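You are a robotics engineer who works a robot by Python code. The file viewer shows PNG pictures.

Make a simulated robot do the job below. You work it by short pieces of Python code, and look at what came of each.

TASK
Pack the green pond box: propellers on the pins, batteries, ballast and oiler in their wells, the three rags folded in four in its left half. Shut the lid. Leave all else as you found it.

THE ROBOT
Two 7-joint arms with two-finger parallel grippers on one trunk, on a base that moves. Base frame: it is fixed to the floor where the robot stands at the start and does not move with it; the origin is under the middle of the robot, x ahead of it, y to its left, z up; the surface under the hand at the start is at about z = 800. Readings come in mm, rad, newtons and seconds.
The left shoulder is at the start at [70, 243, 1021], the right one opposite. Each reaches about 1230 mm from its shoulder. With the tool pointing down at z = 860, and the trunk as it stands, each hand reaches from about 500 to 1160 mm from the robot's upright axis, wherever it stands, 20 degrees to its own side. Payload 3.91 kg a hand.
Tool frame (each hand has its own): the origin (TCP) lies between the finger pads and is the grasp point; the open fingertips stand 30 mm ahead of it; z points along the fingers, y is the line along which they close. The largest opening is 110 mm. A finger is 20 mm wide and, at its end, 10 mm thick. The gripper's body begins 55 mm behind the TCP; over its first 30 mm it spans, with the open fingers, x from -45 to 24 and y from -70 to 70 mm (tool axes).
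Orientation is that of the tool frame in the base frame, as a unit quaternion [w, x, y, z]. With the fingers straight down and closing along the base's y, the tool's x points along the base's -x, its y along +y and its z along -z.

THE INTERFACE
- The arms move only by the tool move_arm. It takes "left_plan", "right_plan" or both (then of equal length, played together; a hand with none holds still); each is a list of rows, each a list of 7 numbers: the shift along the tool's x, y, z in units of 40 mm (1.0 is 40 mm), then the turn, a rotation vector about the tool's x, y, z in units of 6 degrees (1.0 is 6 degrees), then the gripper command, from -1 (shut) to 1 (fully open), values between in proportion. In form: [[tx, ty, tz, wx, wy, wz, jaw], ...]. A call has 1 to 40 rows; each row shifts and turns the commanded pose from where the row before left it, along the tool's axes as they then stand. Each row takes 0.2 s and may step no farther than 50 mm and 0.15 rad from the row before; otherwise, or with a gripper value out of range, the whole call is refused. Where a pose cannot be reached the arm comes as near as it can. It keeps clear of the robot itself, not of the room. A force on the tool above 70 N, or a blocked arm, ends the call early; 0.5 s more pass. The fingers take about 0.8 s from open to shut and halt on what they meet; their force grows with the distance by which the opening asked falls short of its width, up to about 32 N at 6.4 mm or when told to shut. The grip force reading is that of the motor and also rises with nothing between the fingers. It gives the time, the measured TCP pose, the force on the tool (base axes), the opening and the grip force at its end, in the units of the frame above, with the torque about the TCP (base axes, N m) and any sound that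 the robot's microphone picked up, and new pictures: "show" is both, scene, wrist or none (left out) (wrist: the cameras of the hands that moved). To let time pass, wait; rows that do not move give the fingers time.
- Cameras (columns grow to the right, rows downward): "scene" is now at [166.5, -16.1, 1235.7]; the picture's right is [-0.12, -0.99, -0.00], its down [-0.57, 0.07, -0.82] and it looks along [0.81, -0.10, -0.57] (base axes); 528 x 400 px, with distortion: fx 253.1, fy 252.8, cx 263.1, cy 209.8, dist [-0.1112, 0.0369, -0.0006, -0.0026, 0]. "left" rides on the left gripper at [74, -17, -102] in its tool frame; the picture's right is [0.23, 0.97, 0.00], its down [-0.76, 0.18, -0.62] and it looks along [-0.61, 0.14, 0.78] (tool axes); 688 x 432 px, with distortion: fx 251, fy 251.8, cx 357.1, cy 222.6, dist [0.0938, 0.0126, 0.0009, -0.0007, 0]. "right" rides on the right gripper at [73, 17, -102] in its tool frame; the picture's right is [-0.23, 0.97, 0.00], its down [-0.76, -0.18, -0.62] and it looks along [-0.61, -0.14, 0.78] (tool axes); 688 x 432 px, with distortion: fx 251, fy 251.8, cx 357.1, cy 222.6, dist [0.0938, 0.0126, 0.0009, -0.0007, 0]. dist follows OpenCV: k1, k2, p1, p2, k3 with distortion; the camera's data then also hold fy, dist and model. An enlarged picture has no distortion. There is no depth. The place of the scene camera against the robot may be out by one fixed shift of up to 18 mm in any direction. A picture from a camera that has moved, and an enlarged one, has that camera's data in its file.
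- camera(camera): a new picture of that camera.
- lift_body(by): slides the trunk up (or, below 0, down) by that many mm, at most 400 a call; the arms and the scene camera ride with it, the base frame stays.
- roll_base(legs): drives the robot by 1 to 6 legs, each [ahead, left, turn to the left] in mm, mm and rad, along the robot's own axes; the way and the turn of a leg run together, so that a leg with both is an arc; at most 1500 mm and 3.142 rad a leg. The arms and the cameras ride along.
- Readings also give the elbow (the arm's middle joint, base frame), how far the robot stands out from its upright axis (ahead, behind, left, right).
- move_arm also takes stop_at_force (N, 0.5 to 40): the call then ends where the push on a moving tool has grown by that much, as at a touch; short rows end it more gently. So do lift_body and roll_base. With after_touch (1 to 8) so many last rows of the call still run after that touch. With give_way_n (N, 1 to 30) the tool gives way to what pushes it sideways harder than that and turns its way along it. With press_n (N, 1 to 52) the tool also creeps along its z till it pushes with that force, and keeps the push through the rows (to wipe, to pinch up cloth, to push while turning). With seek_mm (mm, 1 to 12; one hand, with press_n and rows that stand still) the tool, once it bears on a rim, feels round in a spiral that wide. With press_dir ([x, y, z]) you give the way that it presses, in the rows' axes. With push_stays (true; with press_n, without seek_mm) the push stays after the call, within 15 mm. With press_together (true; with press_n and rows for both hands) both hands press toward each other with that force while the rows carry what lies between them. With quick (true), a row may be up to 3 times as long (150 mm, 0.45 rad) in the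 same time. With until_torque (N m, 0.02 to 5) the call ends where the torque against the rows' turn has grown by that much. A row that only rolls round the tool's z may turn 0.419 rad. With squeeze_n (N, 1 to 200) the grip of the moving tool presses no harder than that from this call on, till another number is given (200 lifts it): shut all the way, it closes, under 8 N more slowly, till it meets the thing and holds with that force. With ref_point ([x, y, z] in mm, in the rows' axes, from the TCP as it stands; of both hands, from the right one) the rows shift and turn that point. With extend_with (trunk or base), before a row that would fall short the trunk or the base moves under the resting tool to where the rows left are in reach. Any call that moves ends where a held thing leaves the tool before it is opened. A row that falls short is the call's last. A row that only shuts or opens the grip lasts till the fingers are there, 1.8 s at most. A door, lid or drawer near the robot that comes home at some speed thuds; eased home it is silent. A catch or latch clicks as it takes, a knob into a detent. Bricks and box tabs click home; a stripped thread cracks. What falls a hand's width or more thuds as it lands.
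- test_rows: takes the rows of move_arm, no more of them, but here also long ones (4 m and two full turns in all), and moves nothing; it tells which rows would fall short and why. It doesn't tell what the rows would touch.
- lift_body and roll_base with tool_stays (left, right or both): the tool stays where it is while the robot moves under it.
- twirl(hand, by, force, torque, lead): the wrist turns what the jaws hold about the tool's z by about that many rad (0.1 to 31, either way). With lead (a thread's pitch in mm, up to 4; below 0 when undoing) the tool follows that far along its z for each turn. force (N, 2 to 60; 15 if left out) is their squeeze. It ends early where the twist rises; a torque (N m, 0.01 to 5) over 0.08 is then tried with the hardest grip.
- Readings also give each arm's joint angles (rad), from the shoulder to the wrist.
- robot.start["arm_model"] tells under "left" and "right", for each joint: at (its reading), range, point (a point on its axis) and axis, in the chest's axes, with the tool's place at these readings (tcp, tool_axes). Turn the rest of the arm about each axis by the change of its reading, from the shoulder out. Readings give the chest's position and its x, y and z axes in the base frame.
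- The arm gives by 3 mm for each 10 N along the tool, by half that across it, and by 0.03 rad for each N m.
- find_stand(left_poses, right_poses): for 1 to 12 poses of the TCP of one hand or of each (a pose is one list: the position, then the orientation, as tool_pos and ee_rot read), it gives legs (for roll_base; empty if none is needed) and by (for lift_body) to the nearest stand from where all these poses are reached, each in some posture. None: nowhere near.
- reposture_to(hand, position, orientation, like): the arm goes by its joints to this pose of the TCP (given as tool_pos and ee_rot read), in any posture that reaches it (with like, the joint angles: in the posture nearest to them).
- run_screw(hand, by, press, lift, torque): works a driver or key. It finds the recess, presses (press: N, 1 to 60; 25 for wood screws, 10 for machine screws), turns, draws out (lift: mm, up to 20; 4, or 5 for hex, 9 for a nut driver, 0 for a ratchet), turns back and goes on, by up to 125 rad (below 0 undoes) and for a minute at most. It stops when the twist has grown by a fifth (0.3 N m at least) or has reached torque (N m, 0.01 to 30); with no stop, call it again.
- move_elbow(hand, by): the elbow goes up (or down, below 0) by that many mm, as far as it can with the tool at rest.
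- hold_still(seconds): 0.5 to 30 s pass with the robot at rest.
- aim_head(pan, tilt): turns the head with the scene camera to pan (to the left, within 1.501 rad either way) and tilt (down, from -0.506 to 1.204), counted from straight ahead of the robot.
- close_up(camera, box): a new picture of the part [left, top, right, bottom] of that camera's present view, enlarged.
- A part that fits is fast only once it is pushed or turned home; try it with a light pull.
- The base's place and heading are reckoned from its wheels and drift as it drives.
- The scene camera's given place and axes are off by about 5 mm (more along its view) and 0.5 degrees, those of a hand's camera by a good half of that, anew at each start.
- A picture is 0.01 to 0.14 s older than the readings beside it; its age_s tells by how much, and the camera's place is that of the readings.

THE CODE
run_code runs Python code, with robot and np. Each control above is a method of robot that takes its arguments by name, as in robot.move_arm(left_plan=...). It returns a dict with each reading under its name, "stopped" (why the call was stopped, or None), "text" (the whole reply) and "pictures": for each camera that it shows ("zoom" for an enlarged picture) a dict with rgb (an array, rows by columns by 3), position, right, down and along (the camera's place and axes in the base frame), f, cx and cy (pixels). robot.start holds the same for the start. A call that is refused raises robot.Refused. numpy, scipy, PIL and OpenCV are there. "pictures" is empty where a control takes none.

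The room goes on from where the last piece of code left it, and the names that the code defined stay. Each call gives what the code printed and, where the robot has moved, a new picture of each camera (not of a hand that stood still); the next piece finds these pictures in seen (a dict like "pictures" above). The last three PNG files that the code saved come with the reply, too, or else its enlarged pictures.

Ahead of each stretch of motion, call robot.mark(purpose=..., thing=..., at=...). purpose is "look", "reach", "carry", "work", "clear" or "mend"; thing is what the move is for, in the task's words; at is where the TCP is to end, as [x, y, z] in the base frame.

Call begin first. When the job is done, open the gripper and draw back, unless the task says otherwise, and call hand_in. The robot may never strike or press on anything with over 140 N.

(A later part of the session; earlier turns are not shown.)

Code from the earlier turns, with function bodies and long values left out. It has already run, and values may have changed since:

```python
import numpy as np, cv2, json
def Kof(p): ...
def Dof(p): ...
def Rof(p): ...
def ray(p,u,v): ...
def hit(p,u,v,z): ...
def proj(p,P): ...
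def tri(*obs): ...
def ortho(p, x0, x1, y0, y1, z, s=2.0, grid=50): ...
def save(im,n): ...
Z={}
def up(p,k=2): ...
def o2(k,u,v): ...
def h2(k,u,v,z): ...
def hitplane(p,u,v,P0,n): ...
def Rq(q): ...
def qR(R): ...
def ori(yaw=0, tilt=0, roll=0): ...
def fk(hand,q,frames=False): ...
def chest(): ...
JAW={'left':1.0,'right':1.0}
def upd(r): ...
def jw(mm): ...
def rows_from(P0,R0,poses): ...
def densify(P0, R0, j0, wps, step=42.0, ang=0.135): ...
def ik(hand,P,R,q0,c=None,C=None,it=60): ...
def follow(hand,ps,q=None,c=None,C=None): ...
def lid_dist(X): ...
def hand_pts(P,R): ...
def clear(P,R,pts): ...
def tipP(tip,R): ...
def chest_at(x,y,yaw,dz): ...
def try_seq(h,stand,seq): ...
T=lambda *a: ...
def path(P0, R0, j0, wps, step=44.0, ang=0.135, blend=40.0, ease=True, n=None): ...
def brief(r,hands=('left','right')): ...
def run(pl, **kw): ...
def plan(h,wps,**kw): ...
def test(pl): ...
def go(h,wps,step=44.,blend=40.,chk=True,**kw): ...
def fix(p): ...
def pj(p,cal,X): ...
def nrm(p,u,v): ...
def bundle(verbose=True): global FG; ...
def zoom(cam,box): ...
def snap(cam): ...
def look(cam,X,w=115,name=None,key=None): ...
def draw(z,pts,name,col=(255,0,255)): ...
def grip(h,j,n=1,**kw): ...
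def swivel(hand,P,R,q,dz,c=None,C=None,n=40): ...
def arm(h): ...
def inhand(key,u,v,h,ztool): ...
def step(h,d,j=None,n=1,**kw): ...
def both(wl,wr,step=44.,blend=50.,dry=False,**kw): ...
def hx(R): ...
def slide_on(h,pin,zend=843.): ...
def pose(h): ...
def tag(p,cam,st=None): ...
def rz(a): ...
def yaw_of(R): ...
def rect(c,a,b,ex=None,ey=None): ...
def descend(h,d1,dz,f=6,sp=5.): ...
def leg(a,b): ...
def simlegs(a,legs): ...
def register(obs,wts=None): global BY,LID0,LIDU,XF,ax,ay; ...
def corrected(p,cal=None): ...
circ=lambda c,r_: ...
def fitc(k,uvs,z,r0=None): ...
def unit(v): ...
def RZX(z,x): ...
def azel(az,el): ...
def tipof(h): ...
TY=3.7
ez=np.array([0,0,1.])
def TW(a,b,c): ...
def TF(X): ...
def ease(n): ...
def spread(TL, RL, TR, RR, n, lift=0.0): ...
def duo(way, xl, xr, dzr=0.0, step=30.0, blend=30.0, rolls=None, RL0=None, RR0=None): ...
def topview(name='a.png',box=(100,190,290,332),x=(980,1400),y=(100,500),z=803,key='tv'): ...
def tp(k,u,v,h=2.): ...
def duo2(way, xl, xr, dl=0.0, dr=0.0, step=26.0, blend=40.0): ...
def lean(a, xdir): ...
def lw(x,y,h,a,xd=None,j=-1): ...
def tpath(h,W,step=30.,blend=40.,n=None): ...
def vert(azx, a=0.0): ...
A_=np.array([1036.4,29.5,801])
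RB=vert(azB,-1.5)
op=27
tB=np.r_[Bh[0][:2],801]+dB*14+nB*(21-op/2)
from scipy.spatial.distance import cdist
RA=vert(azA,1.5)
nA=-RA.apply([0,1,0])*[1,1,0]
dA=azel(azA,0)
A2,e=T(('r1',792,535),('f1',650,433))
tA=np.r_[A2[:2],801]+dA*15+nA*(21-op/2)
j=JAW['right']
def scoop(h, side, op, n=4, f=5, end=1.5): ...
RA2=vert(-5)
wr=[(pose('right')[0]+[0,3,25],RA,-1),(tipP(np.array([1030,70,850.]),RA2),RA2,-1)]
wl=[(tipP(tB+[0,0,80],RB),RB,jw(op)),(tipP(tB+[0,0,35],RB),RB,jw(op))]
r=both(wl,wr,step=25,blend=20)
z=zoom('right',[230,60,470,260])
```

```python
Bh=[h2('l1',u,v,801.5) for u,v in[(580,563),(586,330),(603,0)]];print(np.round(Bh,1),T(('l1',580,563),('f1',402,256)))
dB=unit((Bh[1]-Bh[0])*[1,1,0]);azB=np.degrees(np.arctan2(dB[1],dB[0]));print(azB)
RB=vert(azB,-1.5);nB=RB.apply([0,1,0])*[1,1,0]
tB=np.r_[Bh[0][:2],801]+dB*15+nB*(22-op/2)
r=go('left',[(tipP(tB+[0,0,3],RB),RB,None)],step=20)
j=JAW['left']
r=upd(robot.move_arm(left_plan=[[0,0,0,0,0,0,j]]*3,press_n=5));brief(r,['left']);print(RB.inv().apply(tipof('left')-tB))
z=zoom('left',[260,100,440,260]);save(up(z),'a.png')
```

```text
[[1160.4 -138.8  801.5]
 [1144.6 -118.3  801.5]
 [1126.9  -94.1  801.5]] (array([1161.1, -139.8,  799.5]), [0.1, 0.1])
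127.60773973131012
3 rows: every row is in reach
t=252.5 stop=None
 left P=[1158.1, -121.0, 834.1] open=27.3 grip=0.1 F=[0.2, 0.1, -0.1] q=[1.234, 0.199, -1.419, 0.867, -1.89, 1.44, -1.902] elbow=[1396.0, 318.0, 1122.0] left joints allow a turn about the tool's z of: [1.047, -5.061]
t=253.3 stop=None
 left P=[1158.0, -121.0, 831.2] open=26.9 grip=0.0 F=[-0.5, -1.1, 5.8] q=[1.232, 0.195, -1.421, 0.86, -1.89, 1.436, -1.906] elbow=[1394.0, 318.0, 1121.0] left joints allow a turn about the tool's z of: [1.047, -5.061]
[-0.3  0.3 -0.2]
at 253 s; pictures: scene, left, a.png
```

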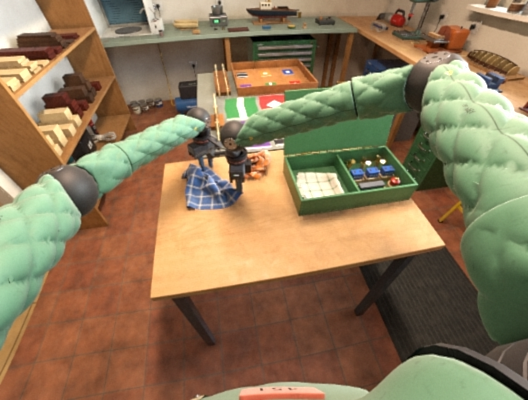

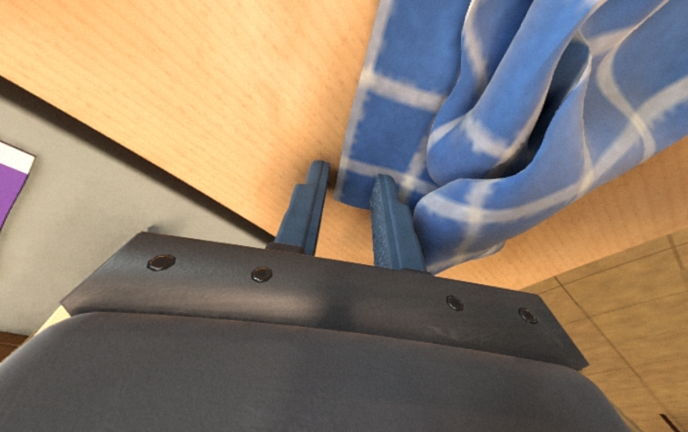

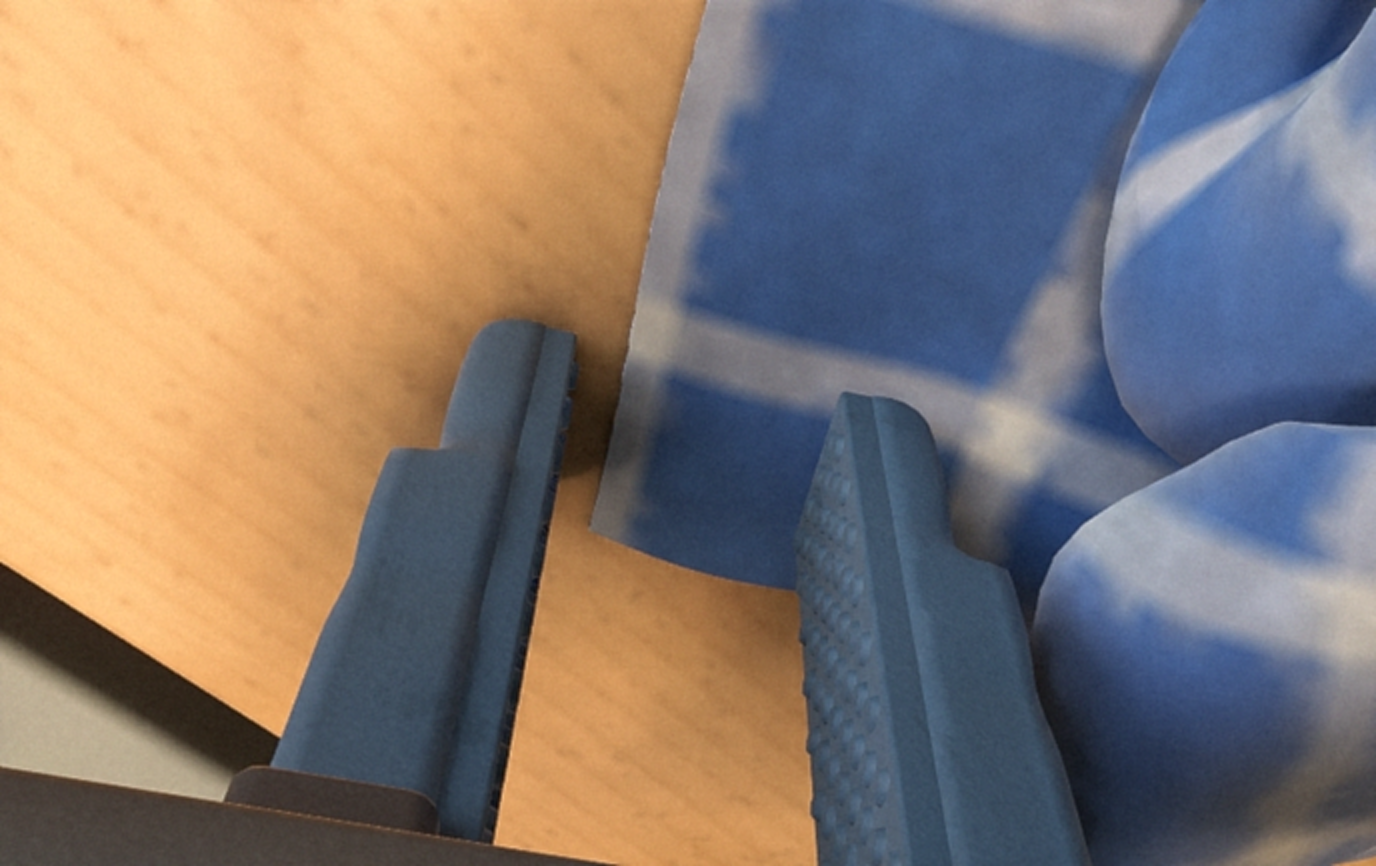

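```python
robot.mark(purpose='work',thing='blue rag',at=[float(v) for v in pose('left')[0]+nB*13])
r=scoop('left',1,27);print(RB.inv().apply(tipof('left')-tB))
z=zoom('left',[260,100,440,260]);save(up(z),'a.png')
z=look('scene',np.array([1110,-30,820.]),w=90,name='b.png',key='f1')
print(np.linalg.norm(tipof('left')-tipof('right')))
```

```text
t=254.5 stop=None
 left P=[1167.5, -113.2, 831.8] open=0.0 grip=20.9 F=[-0.6, -0.4, 4.6] q=[1.229, 0.229, -1.424, 0.911, -1.894, 1.436, -1.89] elbow=[1411.0, 322.0, 1120.0] left joints allow a turn about the tool's z of: [1.047, -5.061]
[-0.  12.6 -0.5]
235.29840099055332
at 255 s; pictures: scene, left, a.png, b.png
```

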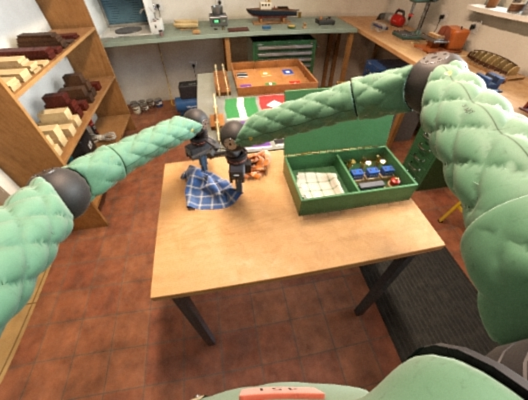

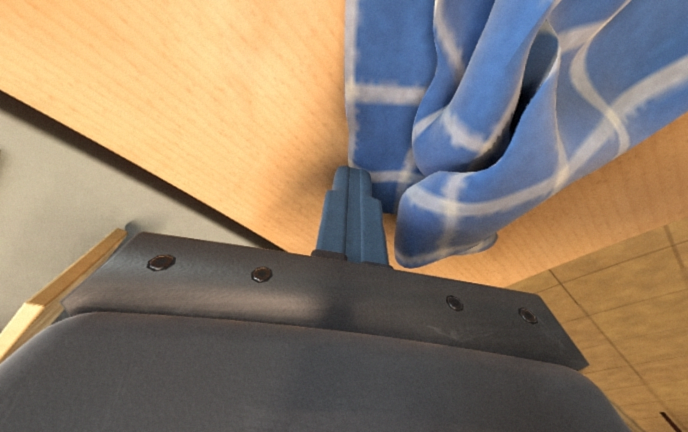

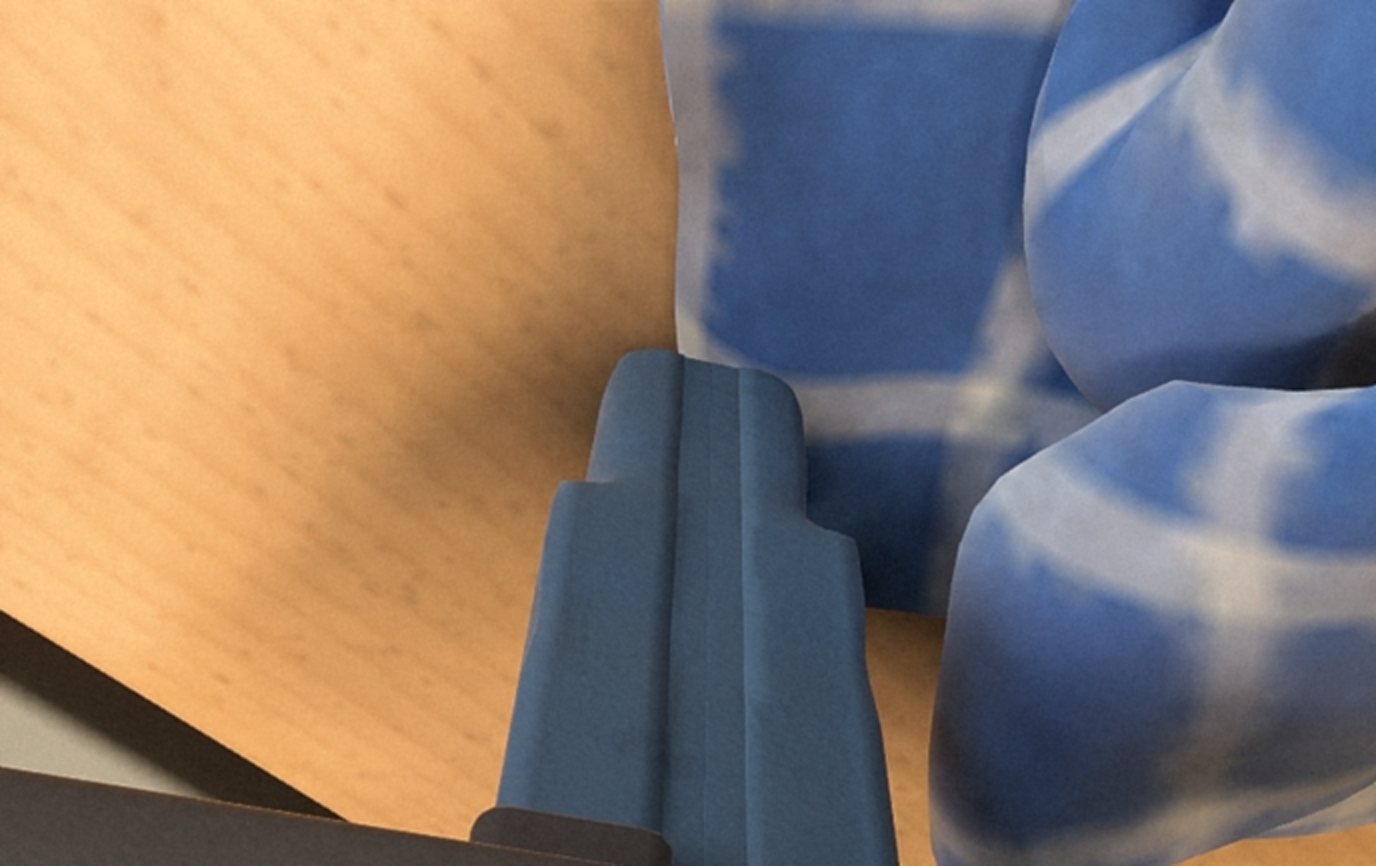

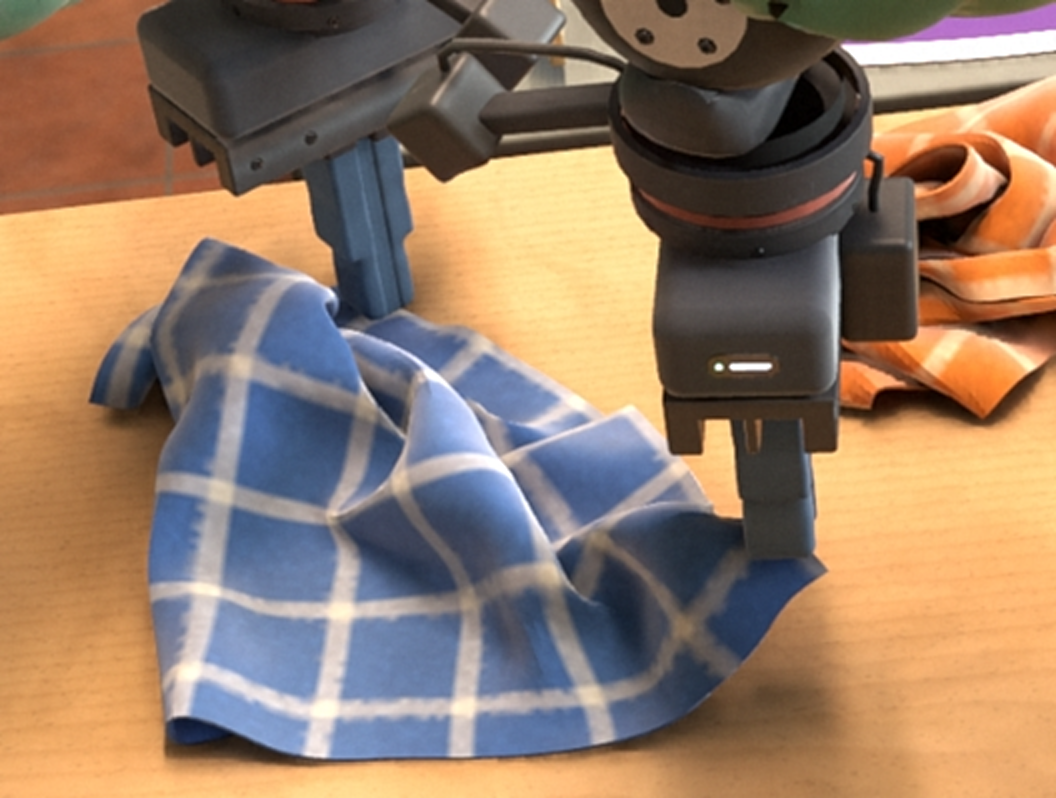

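```python
RB=vert(azB-4,0.);t0=tipof('left');nB=RB.apply([0,1,0]);dB=RB.apply([1,0,0])
tB=np.r_[t0[:2],801]+nB*13.5+dB*2
robot.mark(purpose='mend',thing='blue rag',at=[float(v) for v in tipP(tB,RB)])
ps=[(tipP(t0+[0,0,6],RB),RB,-1),(tipP(tB+[0,0,7],RB),RB,jw(24)),(tipP(tB+[0,0,3],RB),RB,jw(24))]
r=run({'left':ps})
j=JAW['left']
r=upd(robot.move_arm(left_plan=[[0,0,0,0,0,0,j]]*3,press_n=8));brief(r,['left']);print(RB.inv().apply(tipof('left')-tB))
z=zoom('left',[260,100,440,260]);save(up(z),'a.png')
```

```text
t=255.5 stop=None
 left P=[1179.5, -103.3, 832.2] open=24.2 grip=0.1 F=[0.4, 0.2, 1.0] q=[1.218, 0.278, -1.417, 0.981, -1.887, 1.417, -1.927] elbow=[1436.0, 330.0, 1117.0] left joints allow a turn about the tool's z of: [1.047, -5.061]
t=256.3 stop=None
 left P=[1179.1, -103.6, 831.8] open=24.2 grip=0.0 F=[1.7, 0.9, 7.5] q=[1.218, 0.272, -1.419, 0.974, -1.887, 1.417, -1.929] elbow=[1434.0, 330.0, 1117.0] left joints allow a turn about the tool's z of: [1.047, -5.061]
[-0.4  0.6 -0.8]
at 256 s; pictures: scene, left, a.png
```

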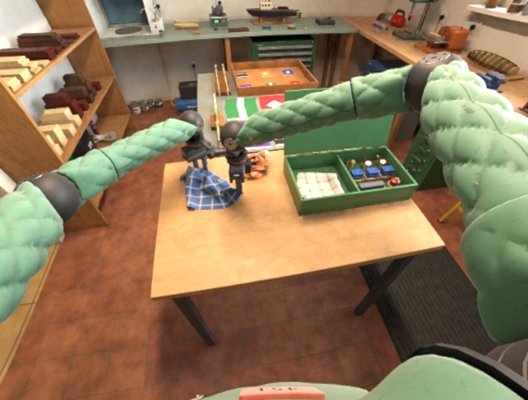

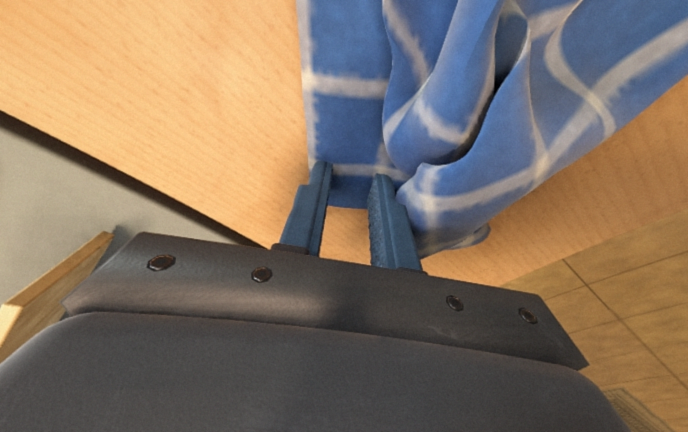

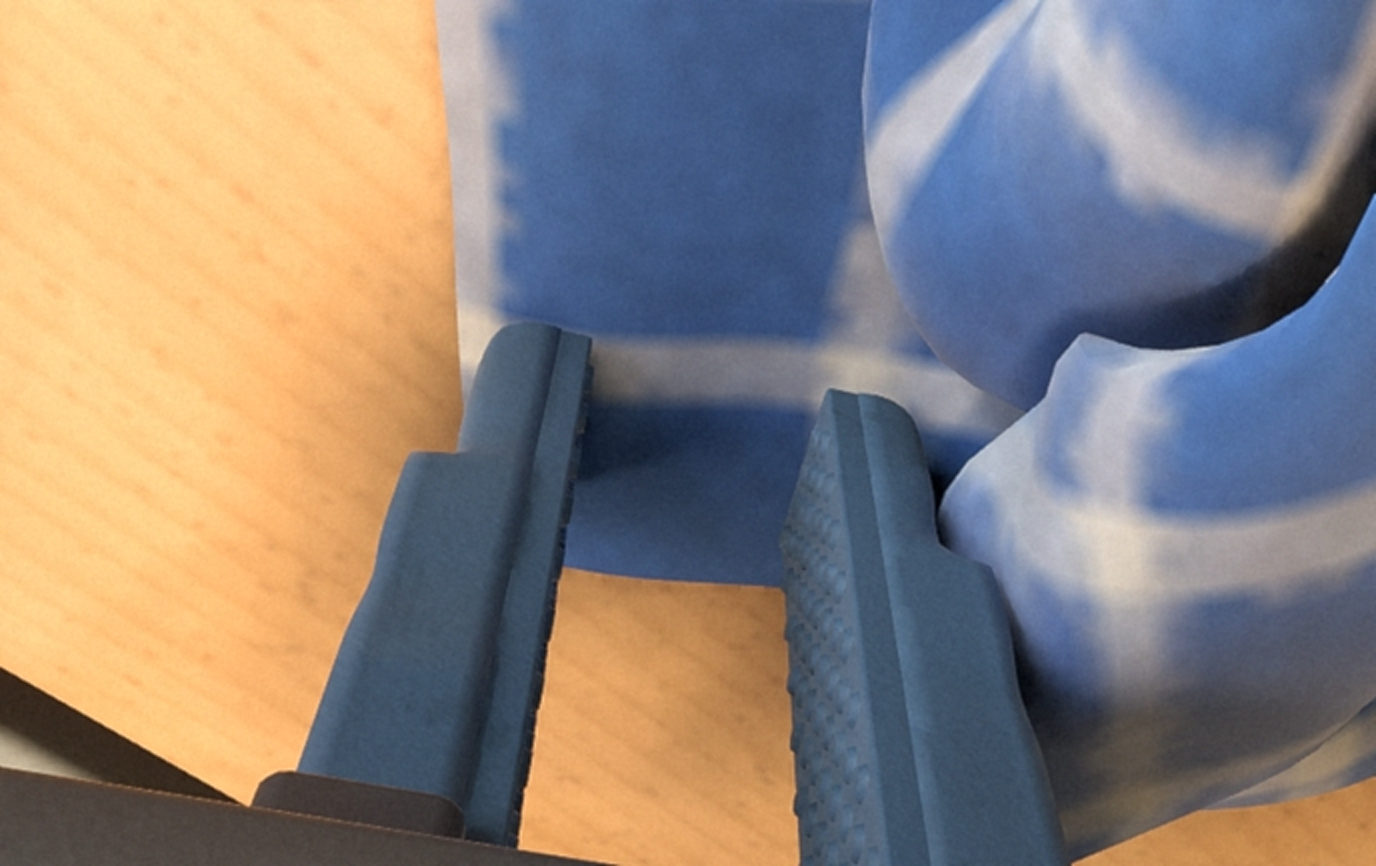

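```python
r=upd(robot.move_arm(left_plan=[[0,0,0,0,0,0,-1]],press_n=8));JAW['left']=-1;brief(r,['left'])
z=zoom('left',[260,100,440,260]);save(up(z),'a.png')
z=look('scene',np.array([1150,-80,820.]),w=60,name='b.png',key='f1')
```

```text
t=257.5 stop=None
 left P=[1178.4, -103.6, 831.8] open=0.0 grip=18.0 F=[-0.7, -0.8, 7.3] q=[1.218, 0.274, -1.419, 0.977, -1.887, 1.414, -1.934] elbow=[1435.0, 330.0, 1117.0] left joints allow a turn about the tool's z of: [1.047, -5.061]
at 258 s; pictures: scene, left, a.png, b.png
```

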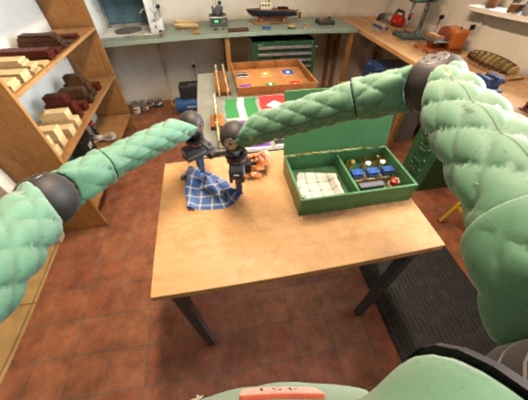

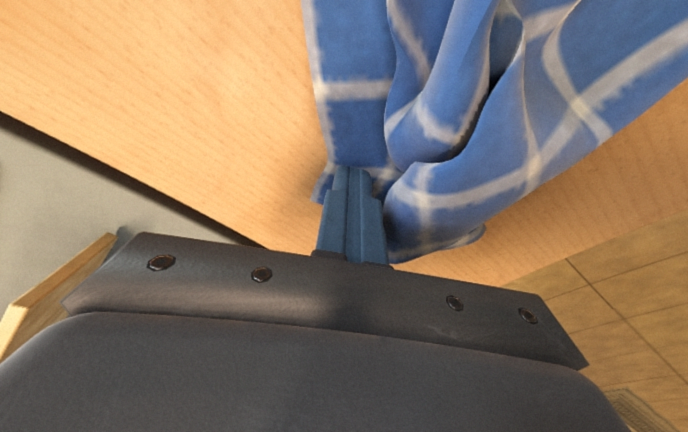

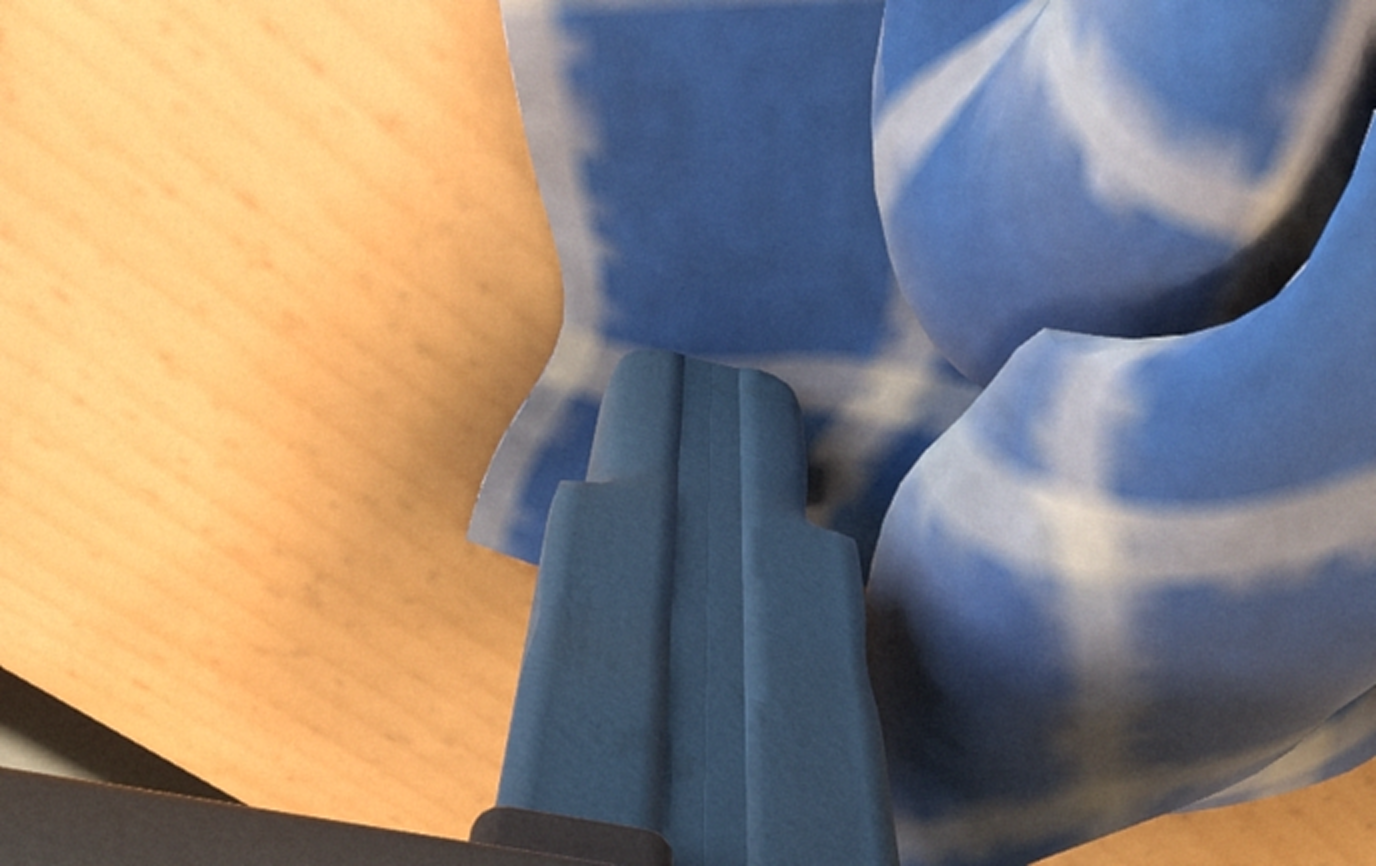

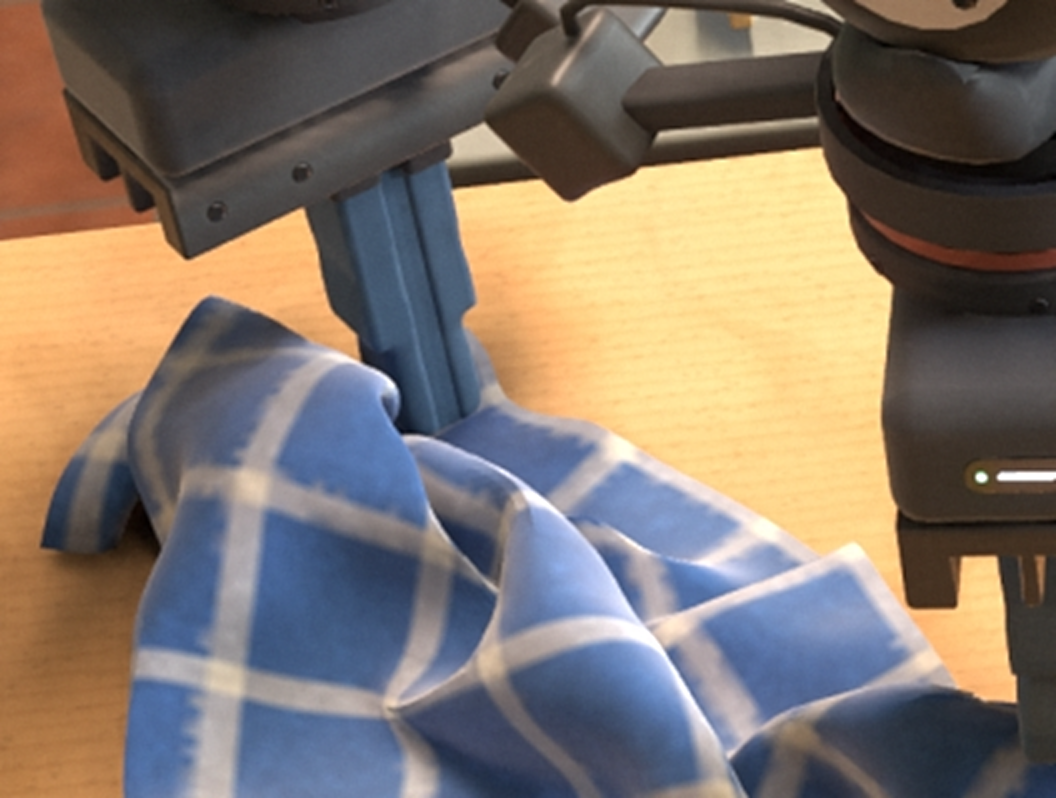

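```python
RH=RZX(azel(188,-14),[0,0,1])
Rmid=RZX(azel(175,-60),azel(165,20))
wl=[(pose('left')[0]+[0,0,45],RB,jw(10)),(np.array([1260,-20,950.]),Rmid,jw(40)),(np.array([1290,215,985.]),RH,jw(45))]
RR=ori(TY+180,0)
wr=[(tipP(np.array([1035,95,930.]),RA2),RA2,-1),(tipP(np.array([1030,170,1130.]),RR),RR,-1),(tipP(np.array([1030,200,1215.]),RR),RR,-1)]
pl,pr=both(wl,wr,step=34,dry=True)
fl=follow('left',pl);fr=follow('right',pr)
for i in range(0,len(pl),2): print(i,np.round(pl[i][0]),np.round(fl[i][0],1),np.round(fl[i][2][3]),np.round(pr[i][0]),round(cdist(hand_pts(*pl[i][:2]),hand_pts(*pr[i][:2])).min()),round(hand_pts(*pl[i][:2])[:,2].min()))
print(np.round(fl[-1][0],2),np.round(fr[-1][0],2))
```

```text
17 rows: every row is in reach
0 [1178. -105.  848.] [ 1.2  0.3 -1.4  0.9 -1.9  1.4 -2. ] [1429.  321. 1119.] [1031.   75.  890.] 39 903
2 [1192.  -91.  887.] [ 1.2  0.3 -1.4  1.  -1.8  1.5 -1.8] [1463.  329. 1128.] [1034.   88.  937.] 51 937
4 [1212.  -69.  908.] [ 1.2  0.4 -1.3  1.1 -1.7  1.5 -1.7] [1504.  350. 1118.] [1034.  104.  983.] 76 946
6 [1236.  -45.  928.] [ 1.2  0.5 -1.2  1.2 -1.6  1.5 -1.5] [1548.  378. 1106.] [1033.  121. 1028.] 108 957
8 [1254.  -17.  945.] [ 1.1  0.6 -1.1  1.3 -1.5  1.4 -1.3] [1588.  413. 1090.] [1032.  138. 1074.] 141 965
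10 [1268.   42.  959.] [ 1.   0.7 -1.   1.5 -1.4  1.3 -1.2] [1639.  475. 1063.] [1031.  155. 1119.] 181 964
12 [1276.  105.  969.] [ 0.8  0.8 -0.9  1.7 -1.2  1.2 -1.2] [1679.  543. 1039.] [1030.  172. 1165.] 229 958
14 [1284.  168.  978.] [ 0.6  0.9 -0.8  1.8 -1.1  1.  -1.2] [1710.  615. 1021.] [1030.  188. 1211.] 283 955
16 [1290.  215.  985.] [ 0.5  1.  -0.7  1.9 -0.9  0.9 -1.3] [1726.  672. 1012.] [1030.  200. 1245.] 326 955
[ 0.5  1.  -0.7  1.9 -0.9  0.9 -1.3] [ 2.   0.6 -1.8  2.  -1.2  1.5 -0.3]
at 258 s; pictures: scene
```

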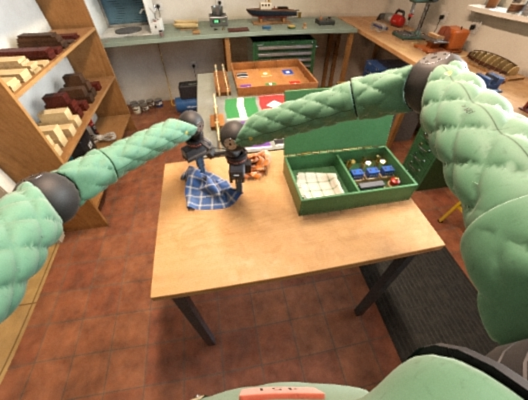

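```python
wl[-1]=(np.array([1255,215,985.]),RH,jw(45))
pl,pr=both(wl,wr,step=34,dry=True)
robot.mark(purpose='mend',thing='blue rag',at=[float(v) for v in pr[-1][0]])
r=run({'left':pl,'right':pr})
z=look('scene',np.array([1040,200,1000.]),w=200,name='a.png',key='f1')
s=snap('left');save(up(s),'b.png');Z['l1']=s
s=snap('right');save(up(s),'c.png');Z['r1']=s
```

```text
16 rows: every row is in reach
t=262.0 stop=None
 left P=[1254.6, 217.2, 981.7] open=42.9 grip=0.1 F=[0.5, 0.4, 0.0] q=[0.497, 0.929, -0.728, 1.962, -0.997, 0.833, -1.203] elbow=[1716.0, 666.0, 1006.0]
 right P=[1031.7, 199.7, 1245.7] open=2.0 grip=23.7 F=[0.2, -0.2, -0.1] q=[2.002, 0.628, -1.789, 1.988, -1.244, 1.475, -0.244] elbow=[547.0, 337.0, 1478.0] left joints allow a turn about the tool's z of: [1.92, -5.585] right joints allow a turn about the tool's z of: [3.665, -2.793]
at 264 s; pictures: scene, right, left, a.png, b.png, c.png
```

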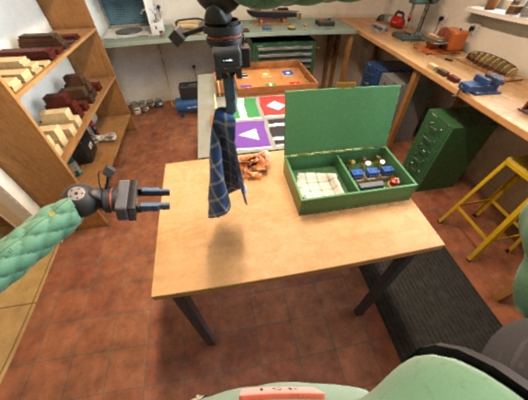

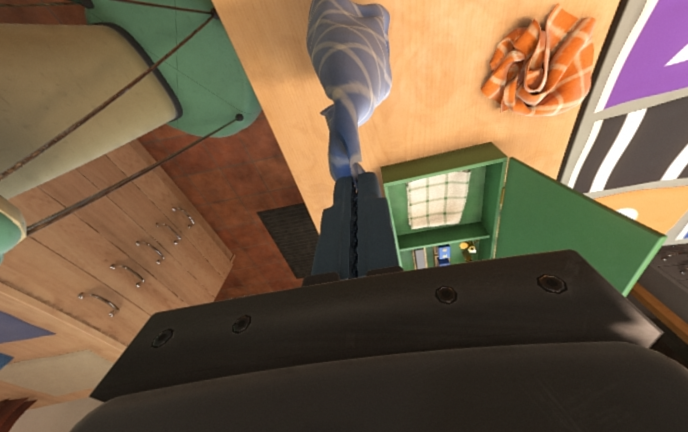

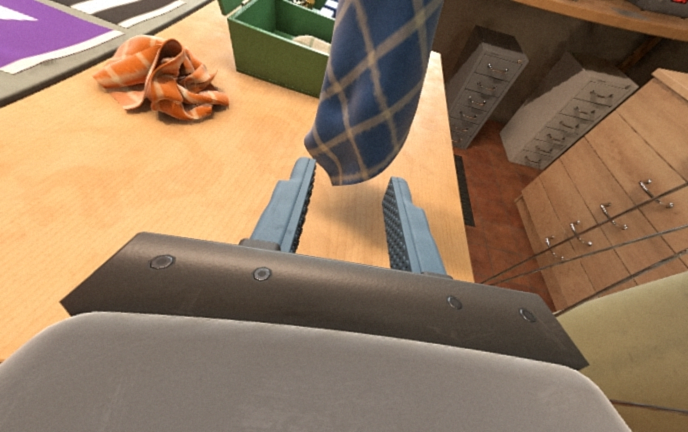

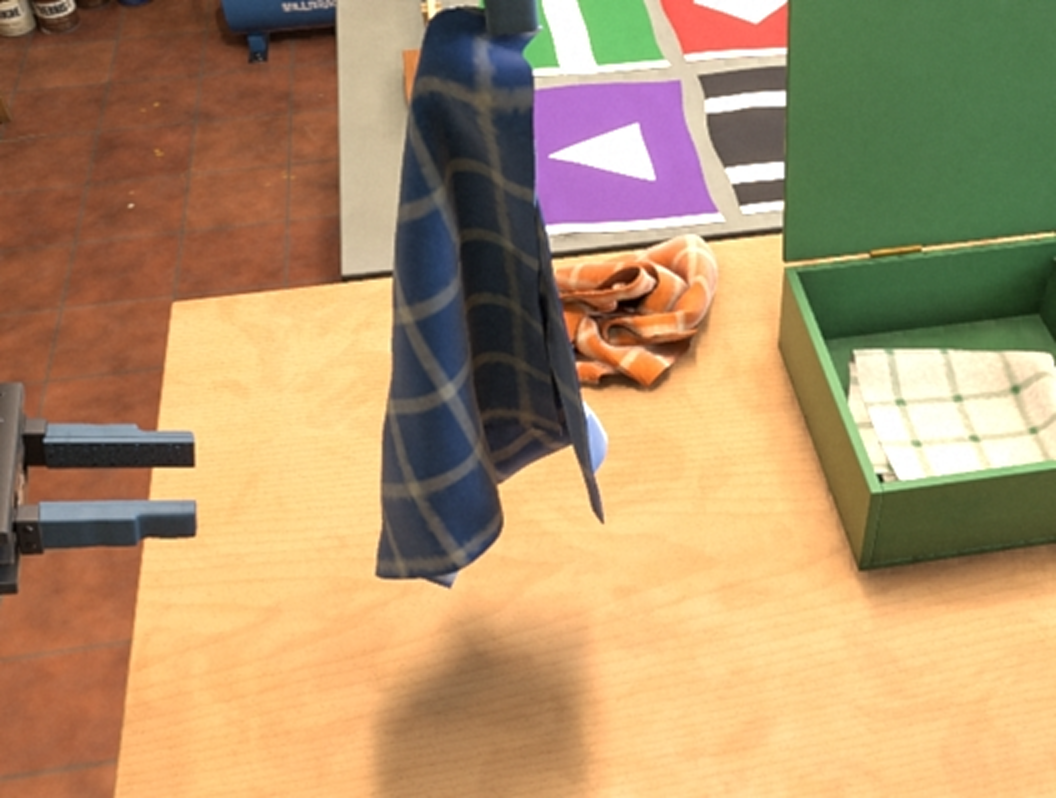

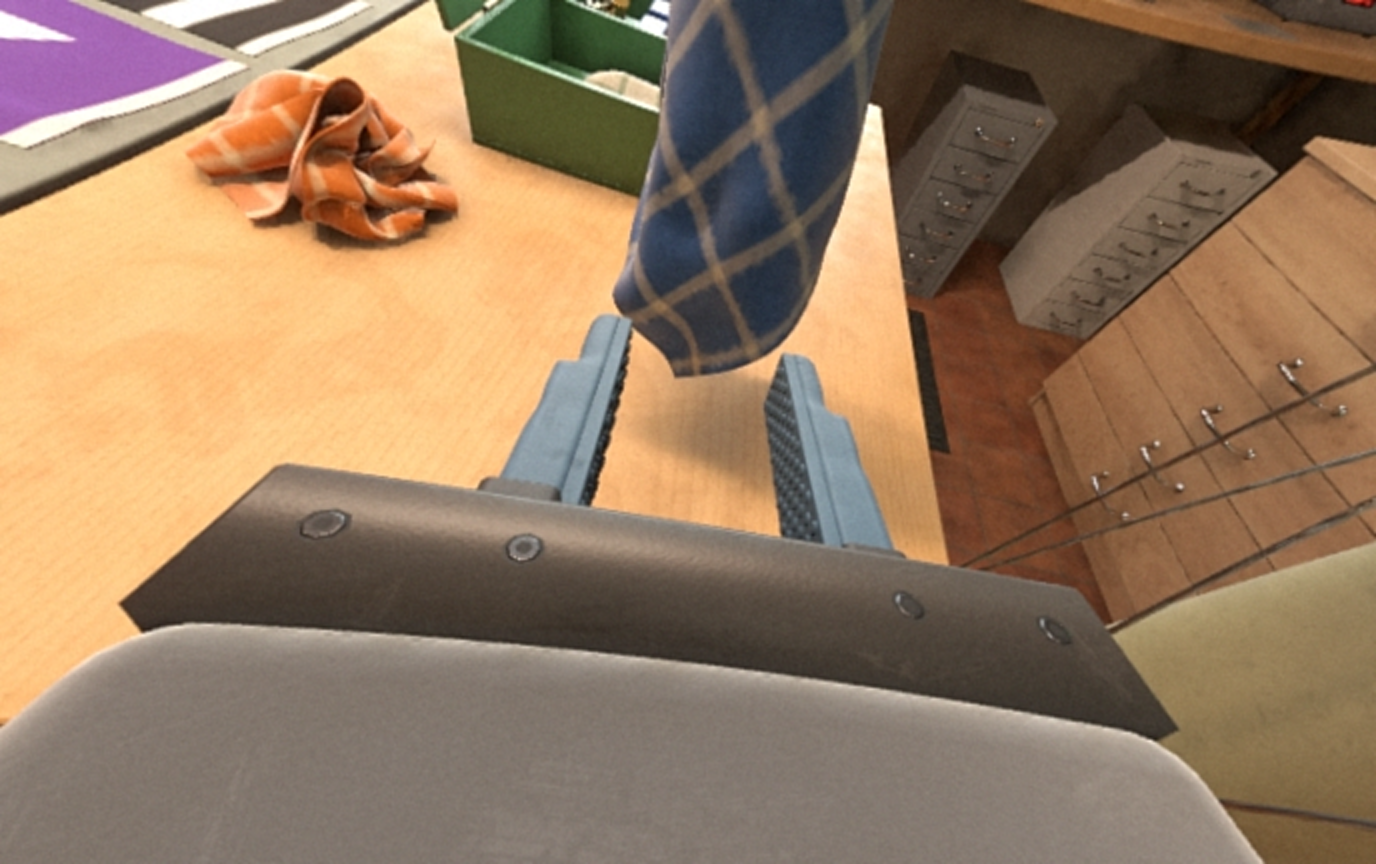

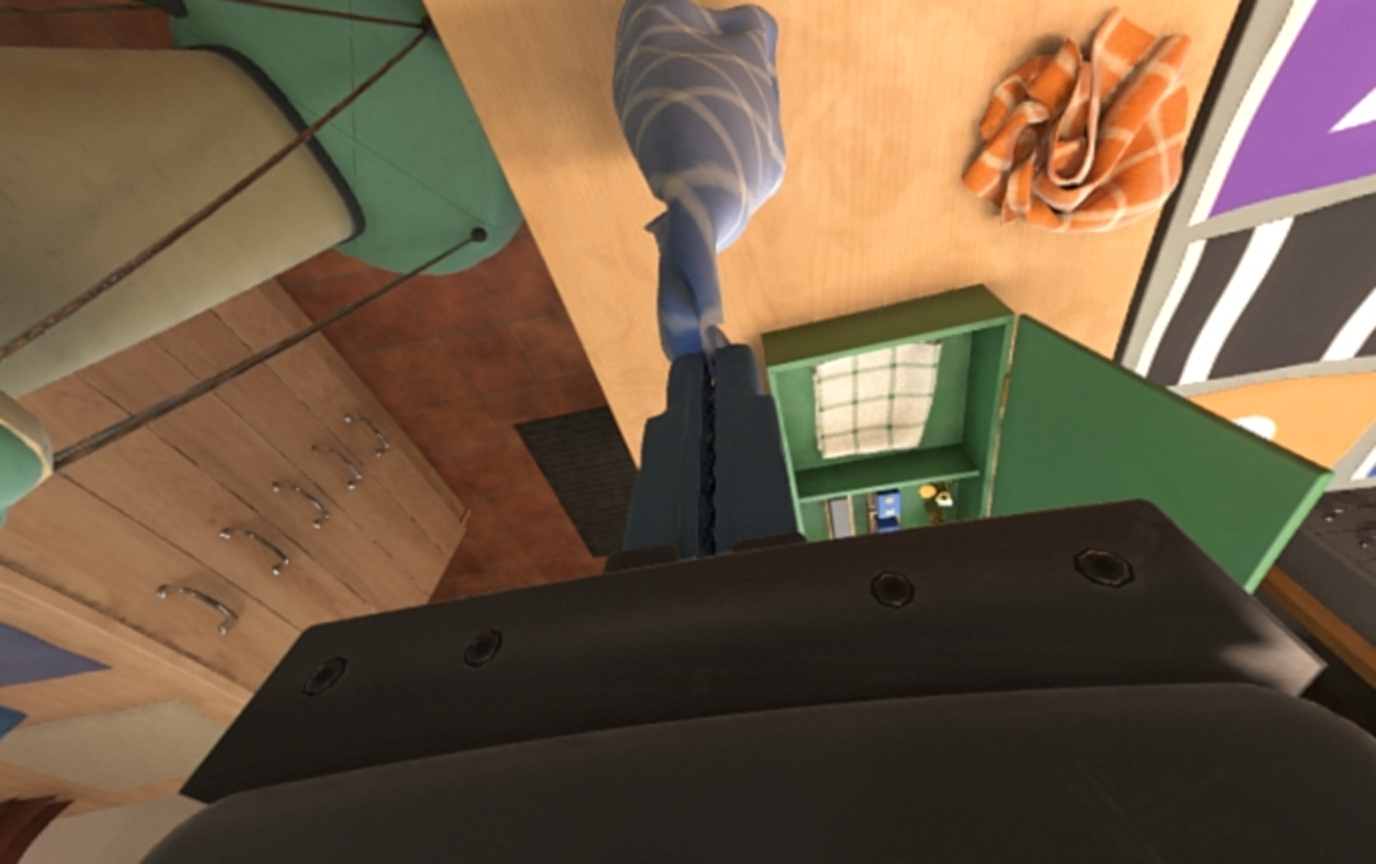

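```python
z=look('scene',np.array([1010,210,960.]),w=80,name='a.png',key='f1')
z=zoom('right',[270,0,430,190]);save(up(z),'b.png');Z['r1']=z
z=look('scene',np.array([1030,200,1160.]),w=80,name='c.png',key='f2')
print(z['rgb'].shape)
```

```text
(399, 528, 3)
at 266 s; pictures: a.png, b.png, c.png
```

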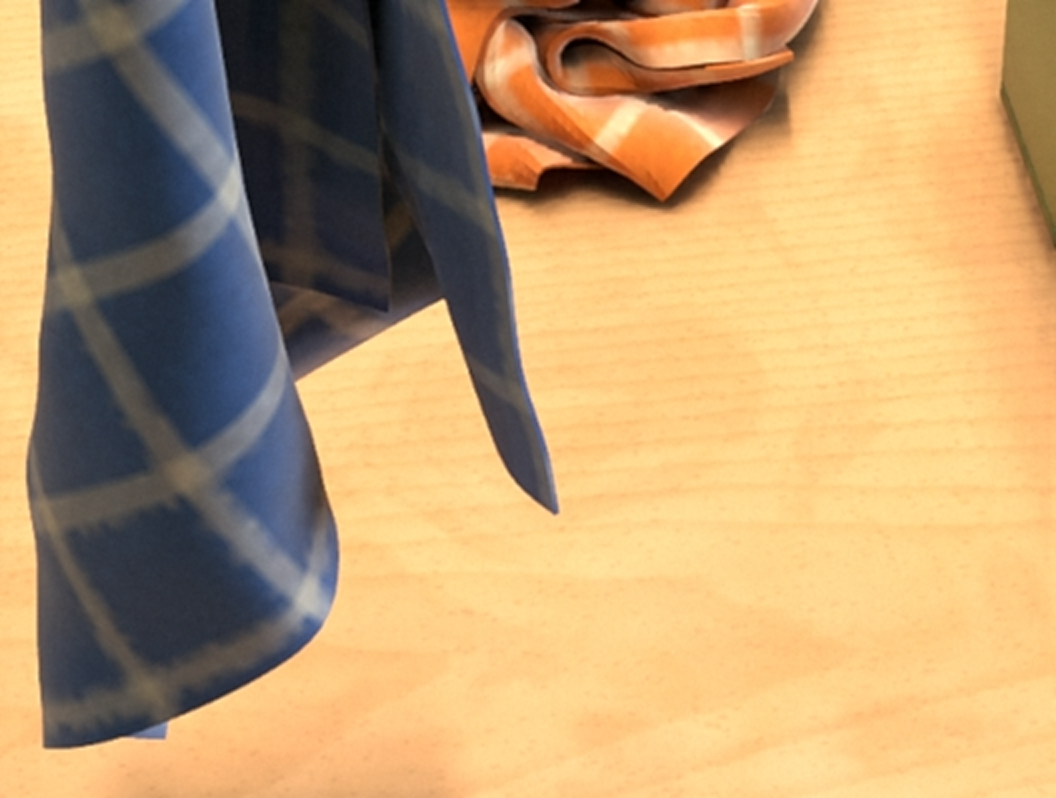

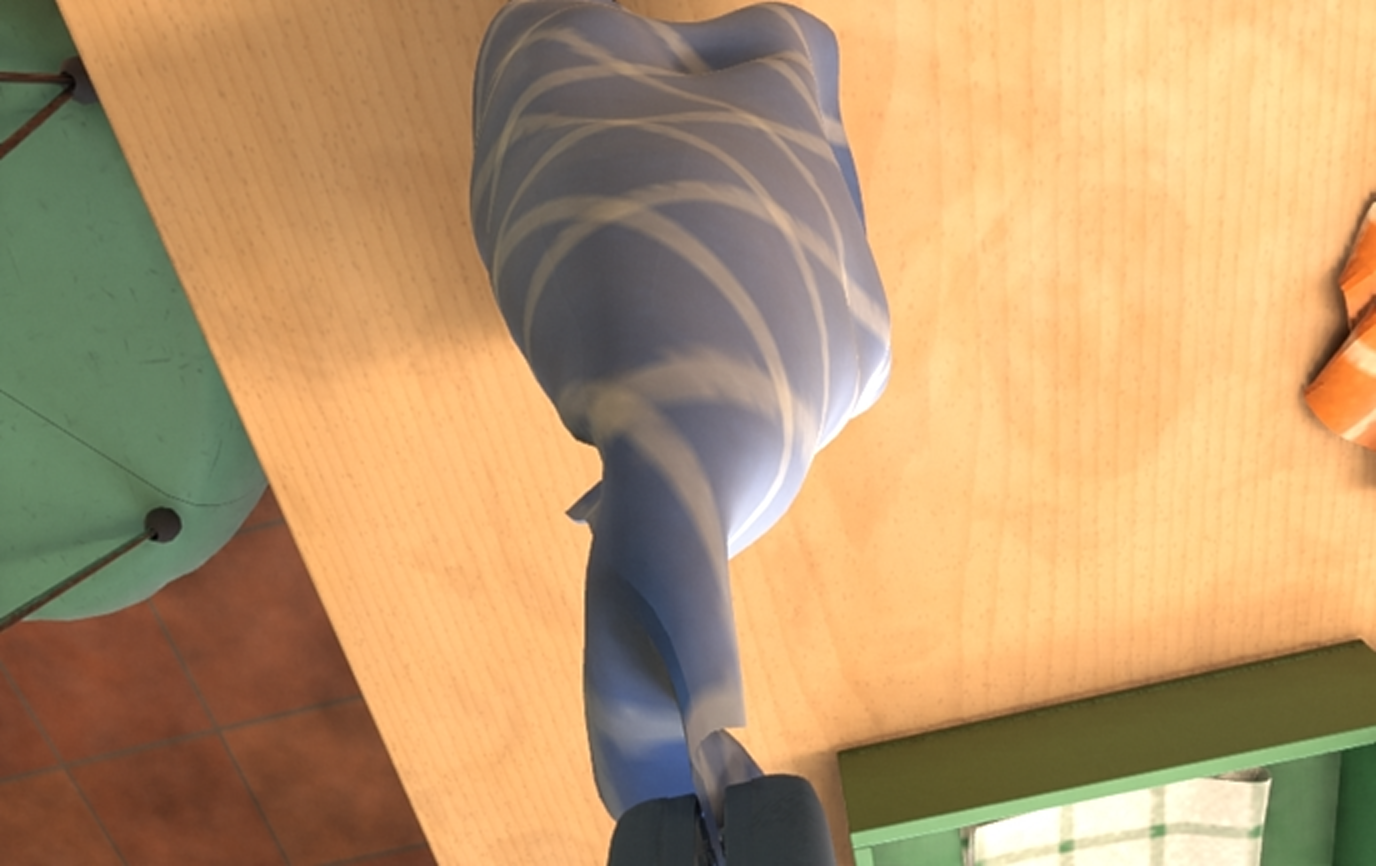

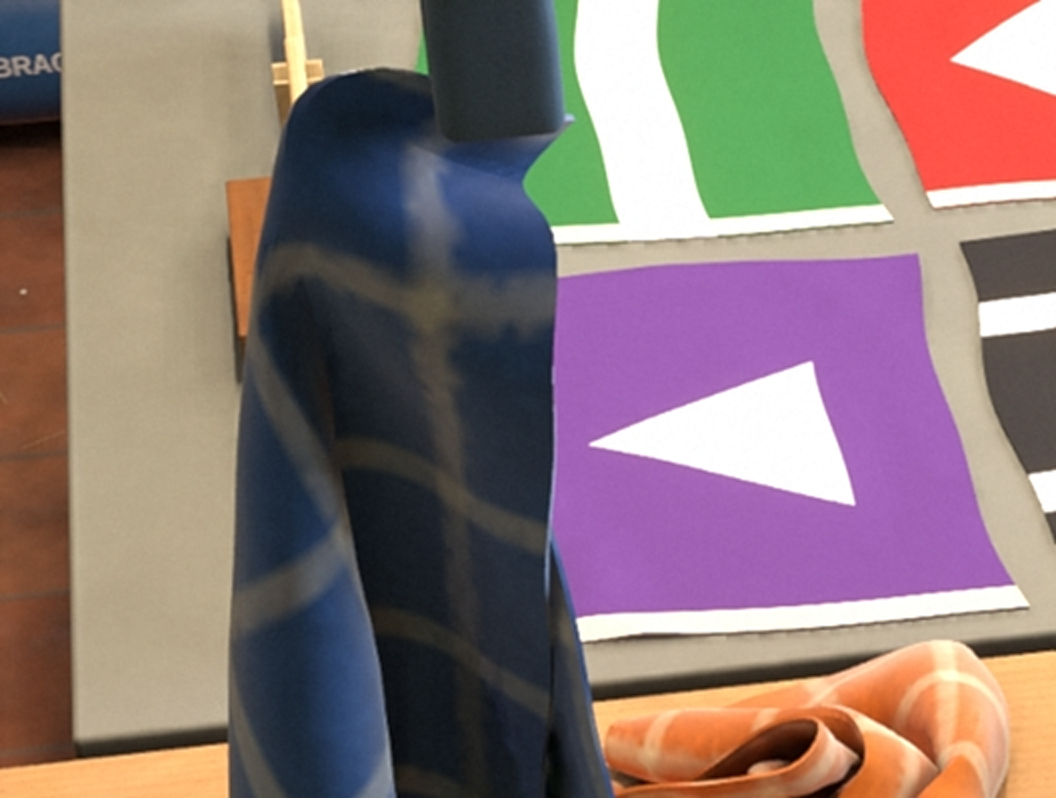

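```python
print(T(('f1',557,514),('r1',567,513)))
def tilted(az,t):
    a=np.radians(t);return RZX(-ez*np.cos(a)-azel(az,0)*np.sin(a),azel(az,0)*np.cos(a)-ez*np.sin(a))
t0=tipof('right')
for az_,t_ in[(90,60),(100,70),(80,60)]:
    W=[(t0+[10,0,10],tilted(az_*.55,t_*.3),-1),(t0+[30,0,25],tilted(az_,t_),-1)]
    ps=tpath('right',W,step=30);ok=test({'right':ps});f=follow('right',ps)
    for q,e,pts in f[::5]+[f[-1]]: print(np.round(q,2),round(e,4),np.round(pts[3]),np.round(pts[5]))
```

```text
(array([1006.6,  251.4,  968.1]), [0.2, 0.2])
15 rows: every row is in reach
[ 2.   0.6 -1.8  2.  -1.3  1.5 -0.3] 0.0 [ 557.  332. 1478.] [1038.  202. 1436.]
[ 2.   0.6 -1.8  2.  -1.4  1.6 -0.8] 0.0 [ 592.  324. 1500.] [1082.  242. 1437.]
[ 2.1  0.5 -1.9  2.2 -1.9  1.6 -1. ] 0.0 [ 605.  334. 1534.] [1088.  339. 1400.]
[ 2.1  0.5 -2.   2.4 -2.3  1.5 -1.1] 0.0 [ 604.  342. 1547.] [1062.  391. 1351.]
17 rows: every row is in reach
[ 2.   0.6 -1.8  2.  -1.3  1.5 -0.3] 0.0 [ 557.  332. 1478.] [1038.  203. 1436.]
[ 2.   0.6 -1.8  2.  -1.4  1.6 -0.8] 0.0 [ 590.  325. 1501.] [1080.  246. 1435.]
[ 2.1  0.5 -1.9  2.2 -1.9  1.5 -1. ] 0.0 [ 595.  335. 1528.] [1080.  335. 1402.]
[ 2.1  0.6 -2.   2.4 -2.5  1.5 -1.1] 0.0 [ 580.  345. 1531.] [1032.  401. 1325.]
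[ 2.1  0.6 -2.1  2.4 -2.6  1.4 -1.1] 0.0 [ 577.  346. 1530.] [1026.  404. 1316.]
14 rows: every row is in reach
[ 2.   0.6 -1.8  2.  -1.3  1.5 -0.3] 0.0 [ 557.  332. 1478.] [1039.  202. 1437.]
[ 2.   0.5 -1.8  2.  -1.4  1.6 -0.8] 0.0 [ 600.  322. 1505.] [1089.  244. 1436.]
[ 2.1  0.5 -1.9  2.2 -1.9  1.6 -0.9] 0.0 [ 634.  332. 1552.] [1107.  348. 1389.]
[ 2.2  0.4 -2.   2.3 -2.2  1.6 -1. ] 0.0 [ 647.  338. 1570.] [1095.  388. 1351.]
at 266 s; pictures: scene
```

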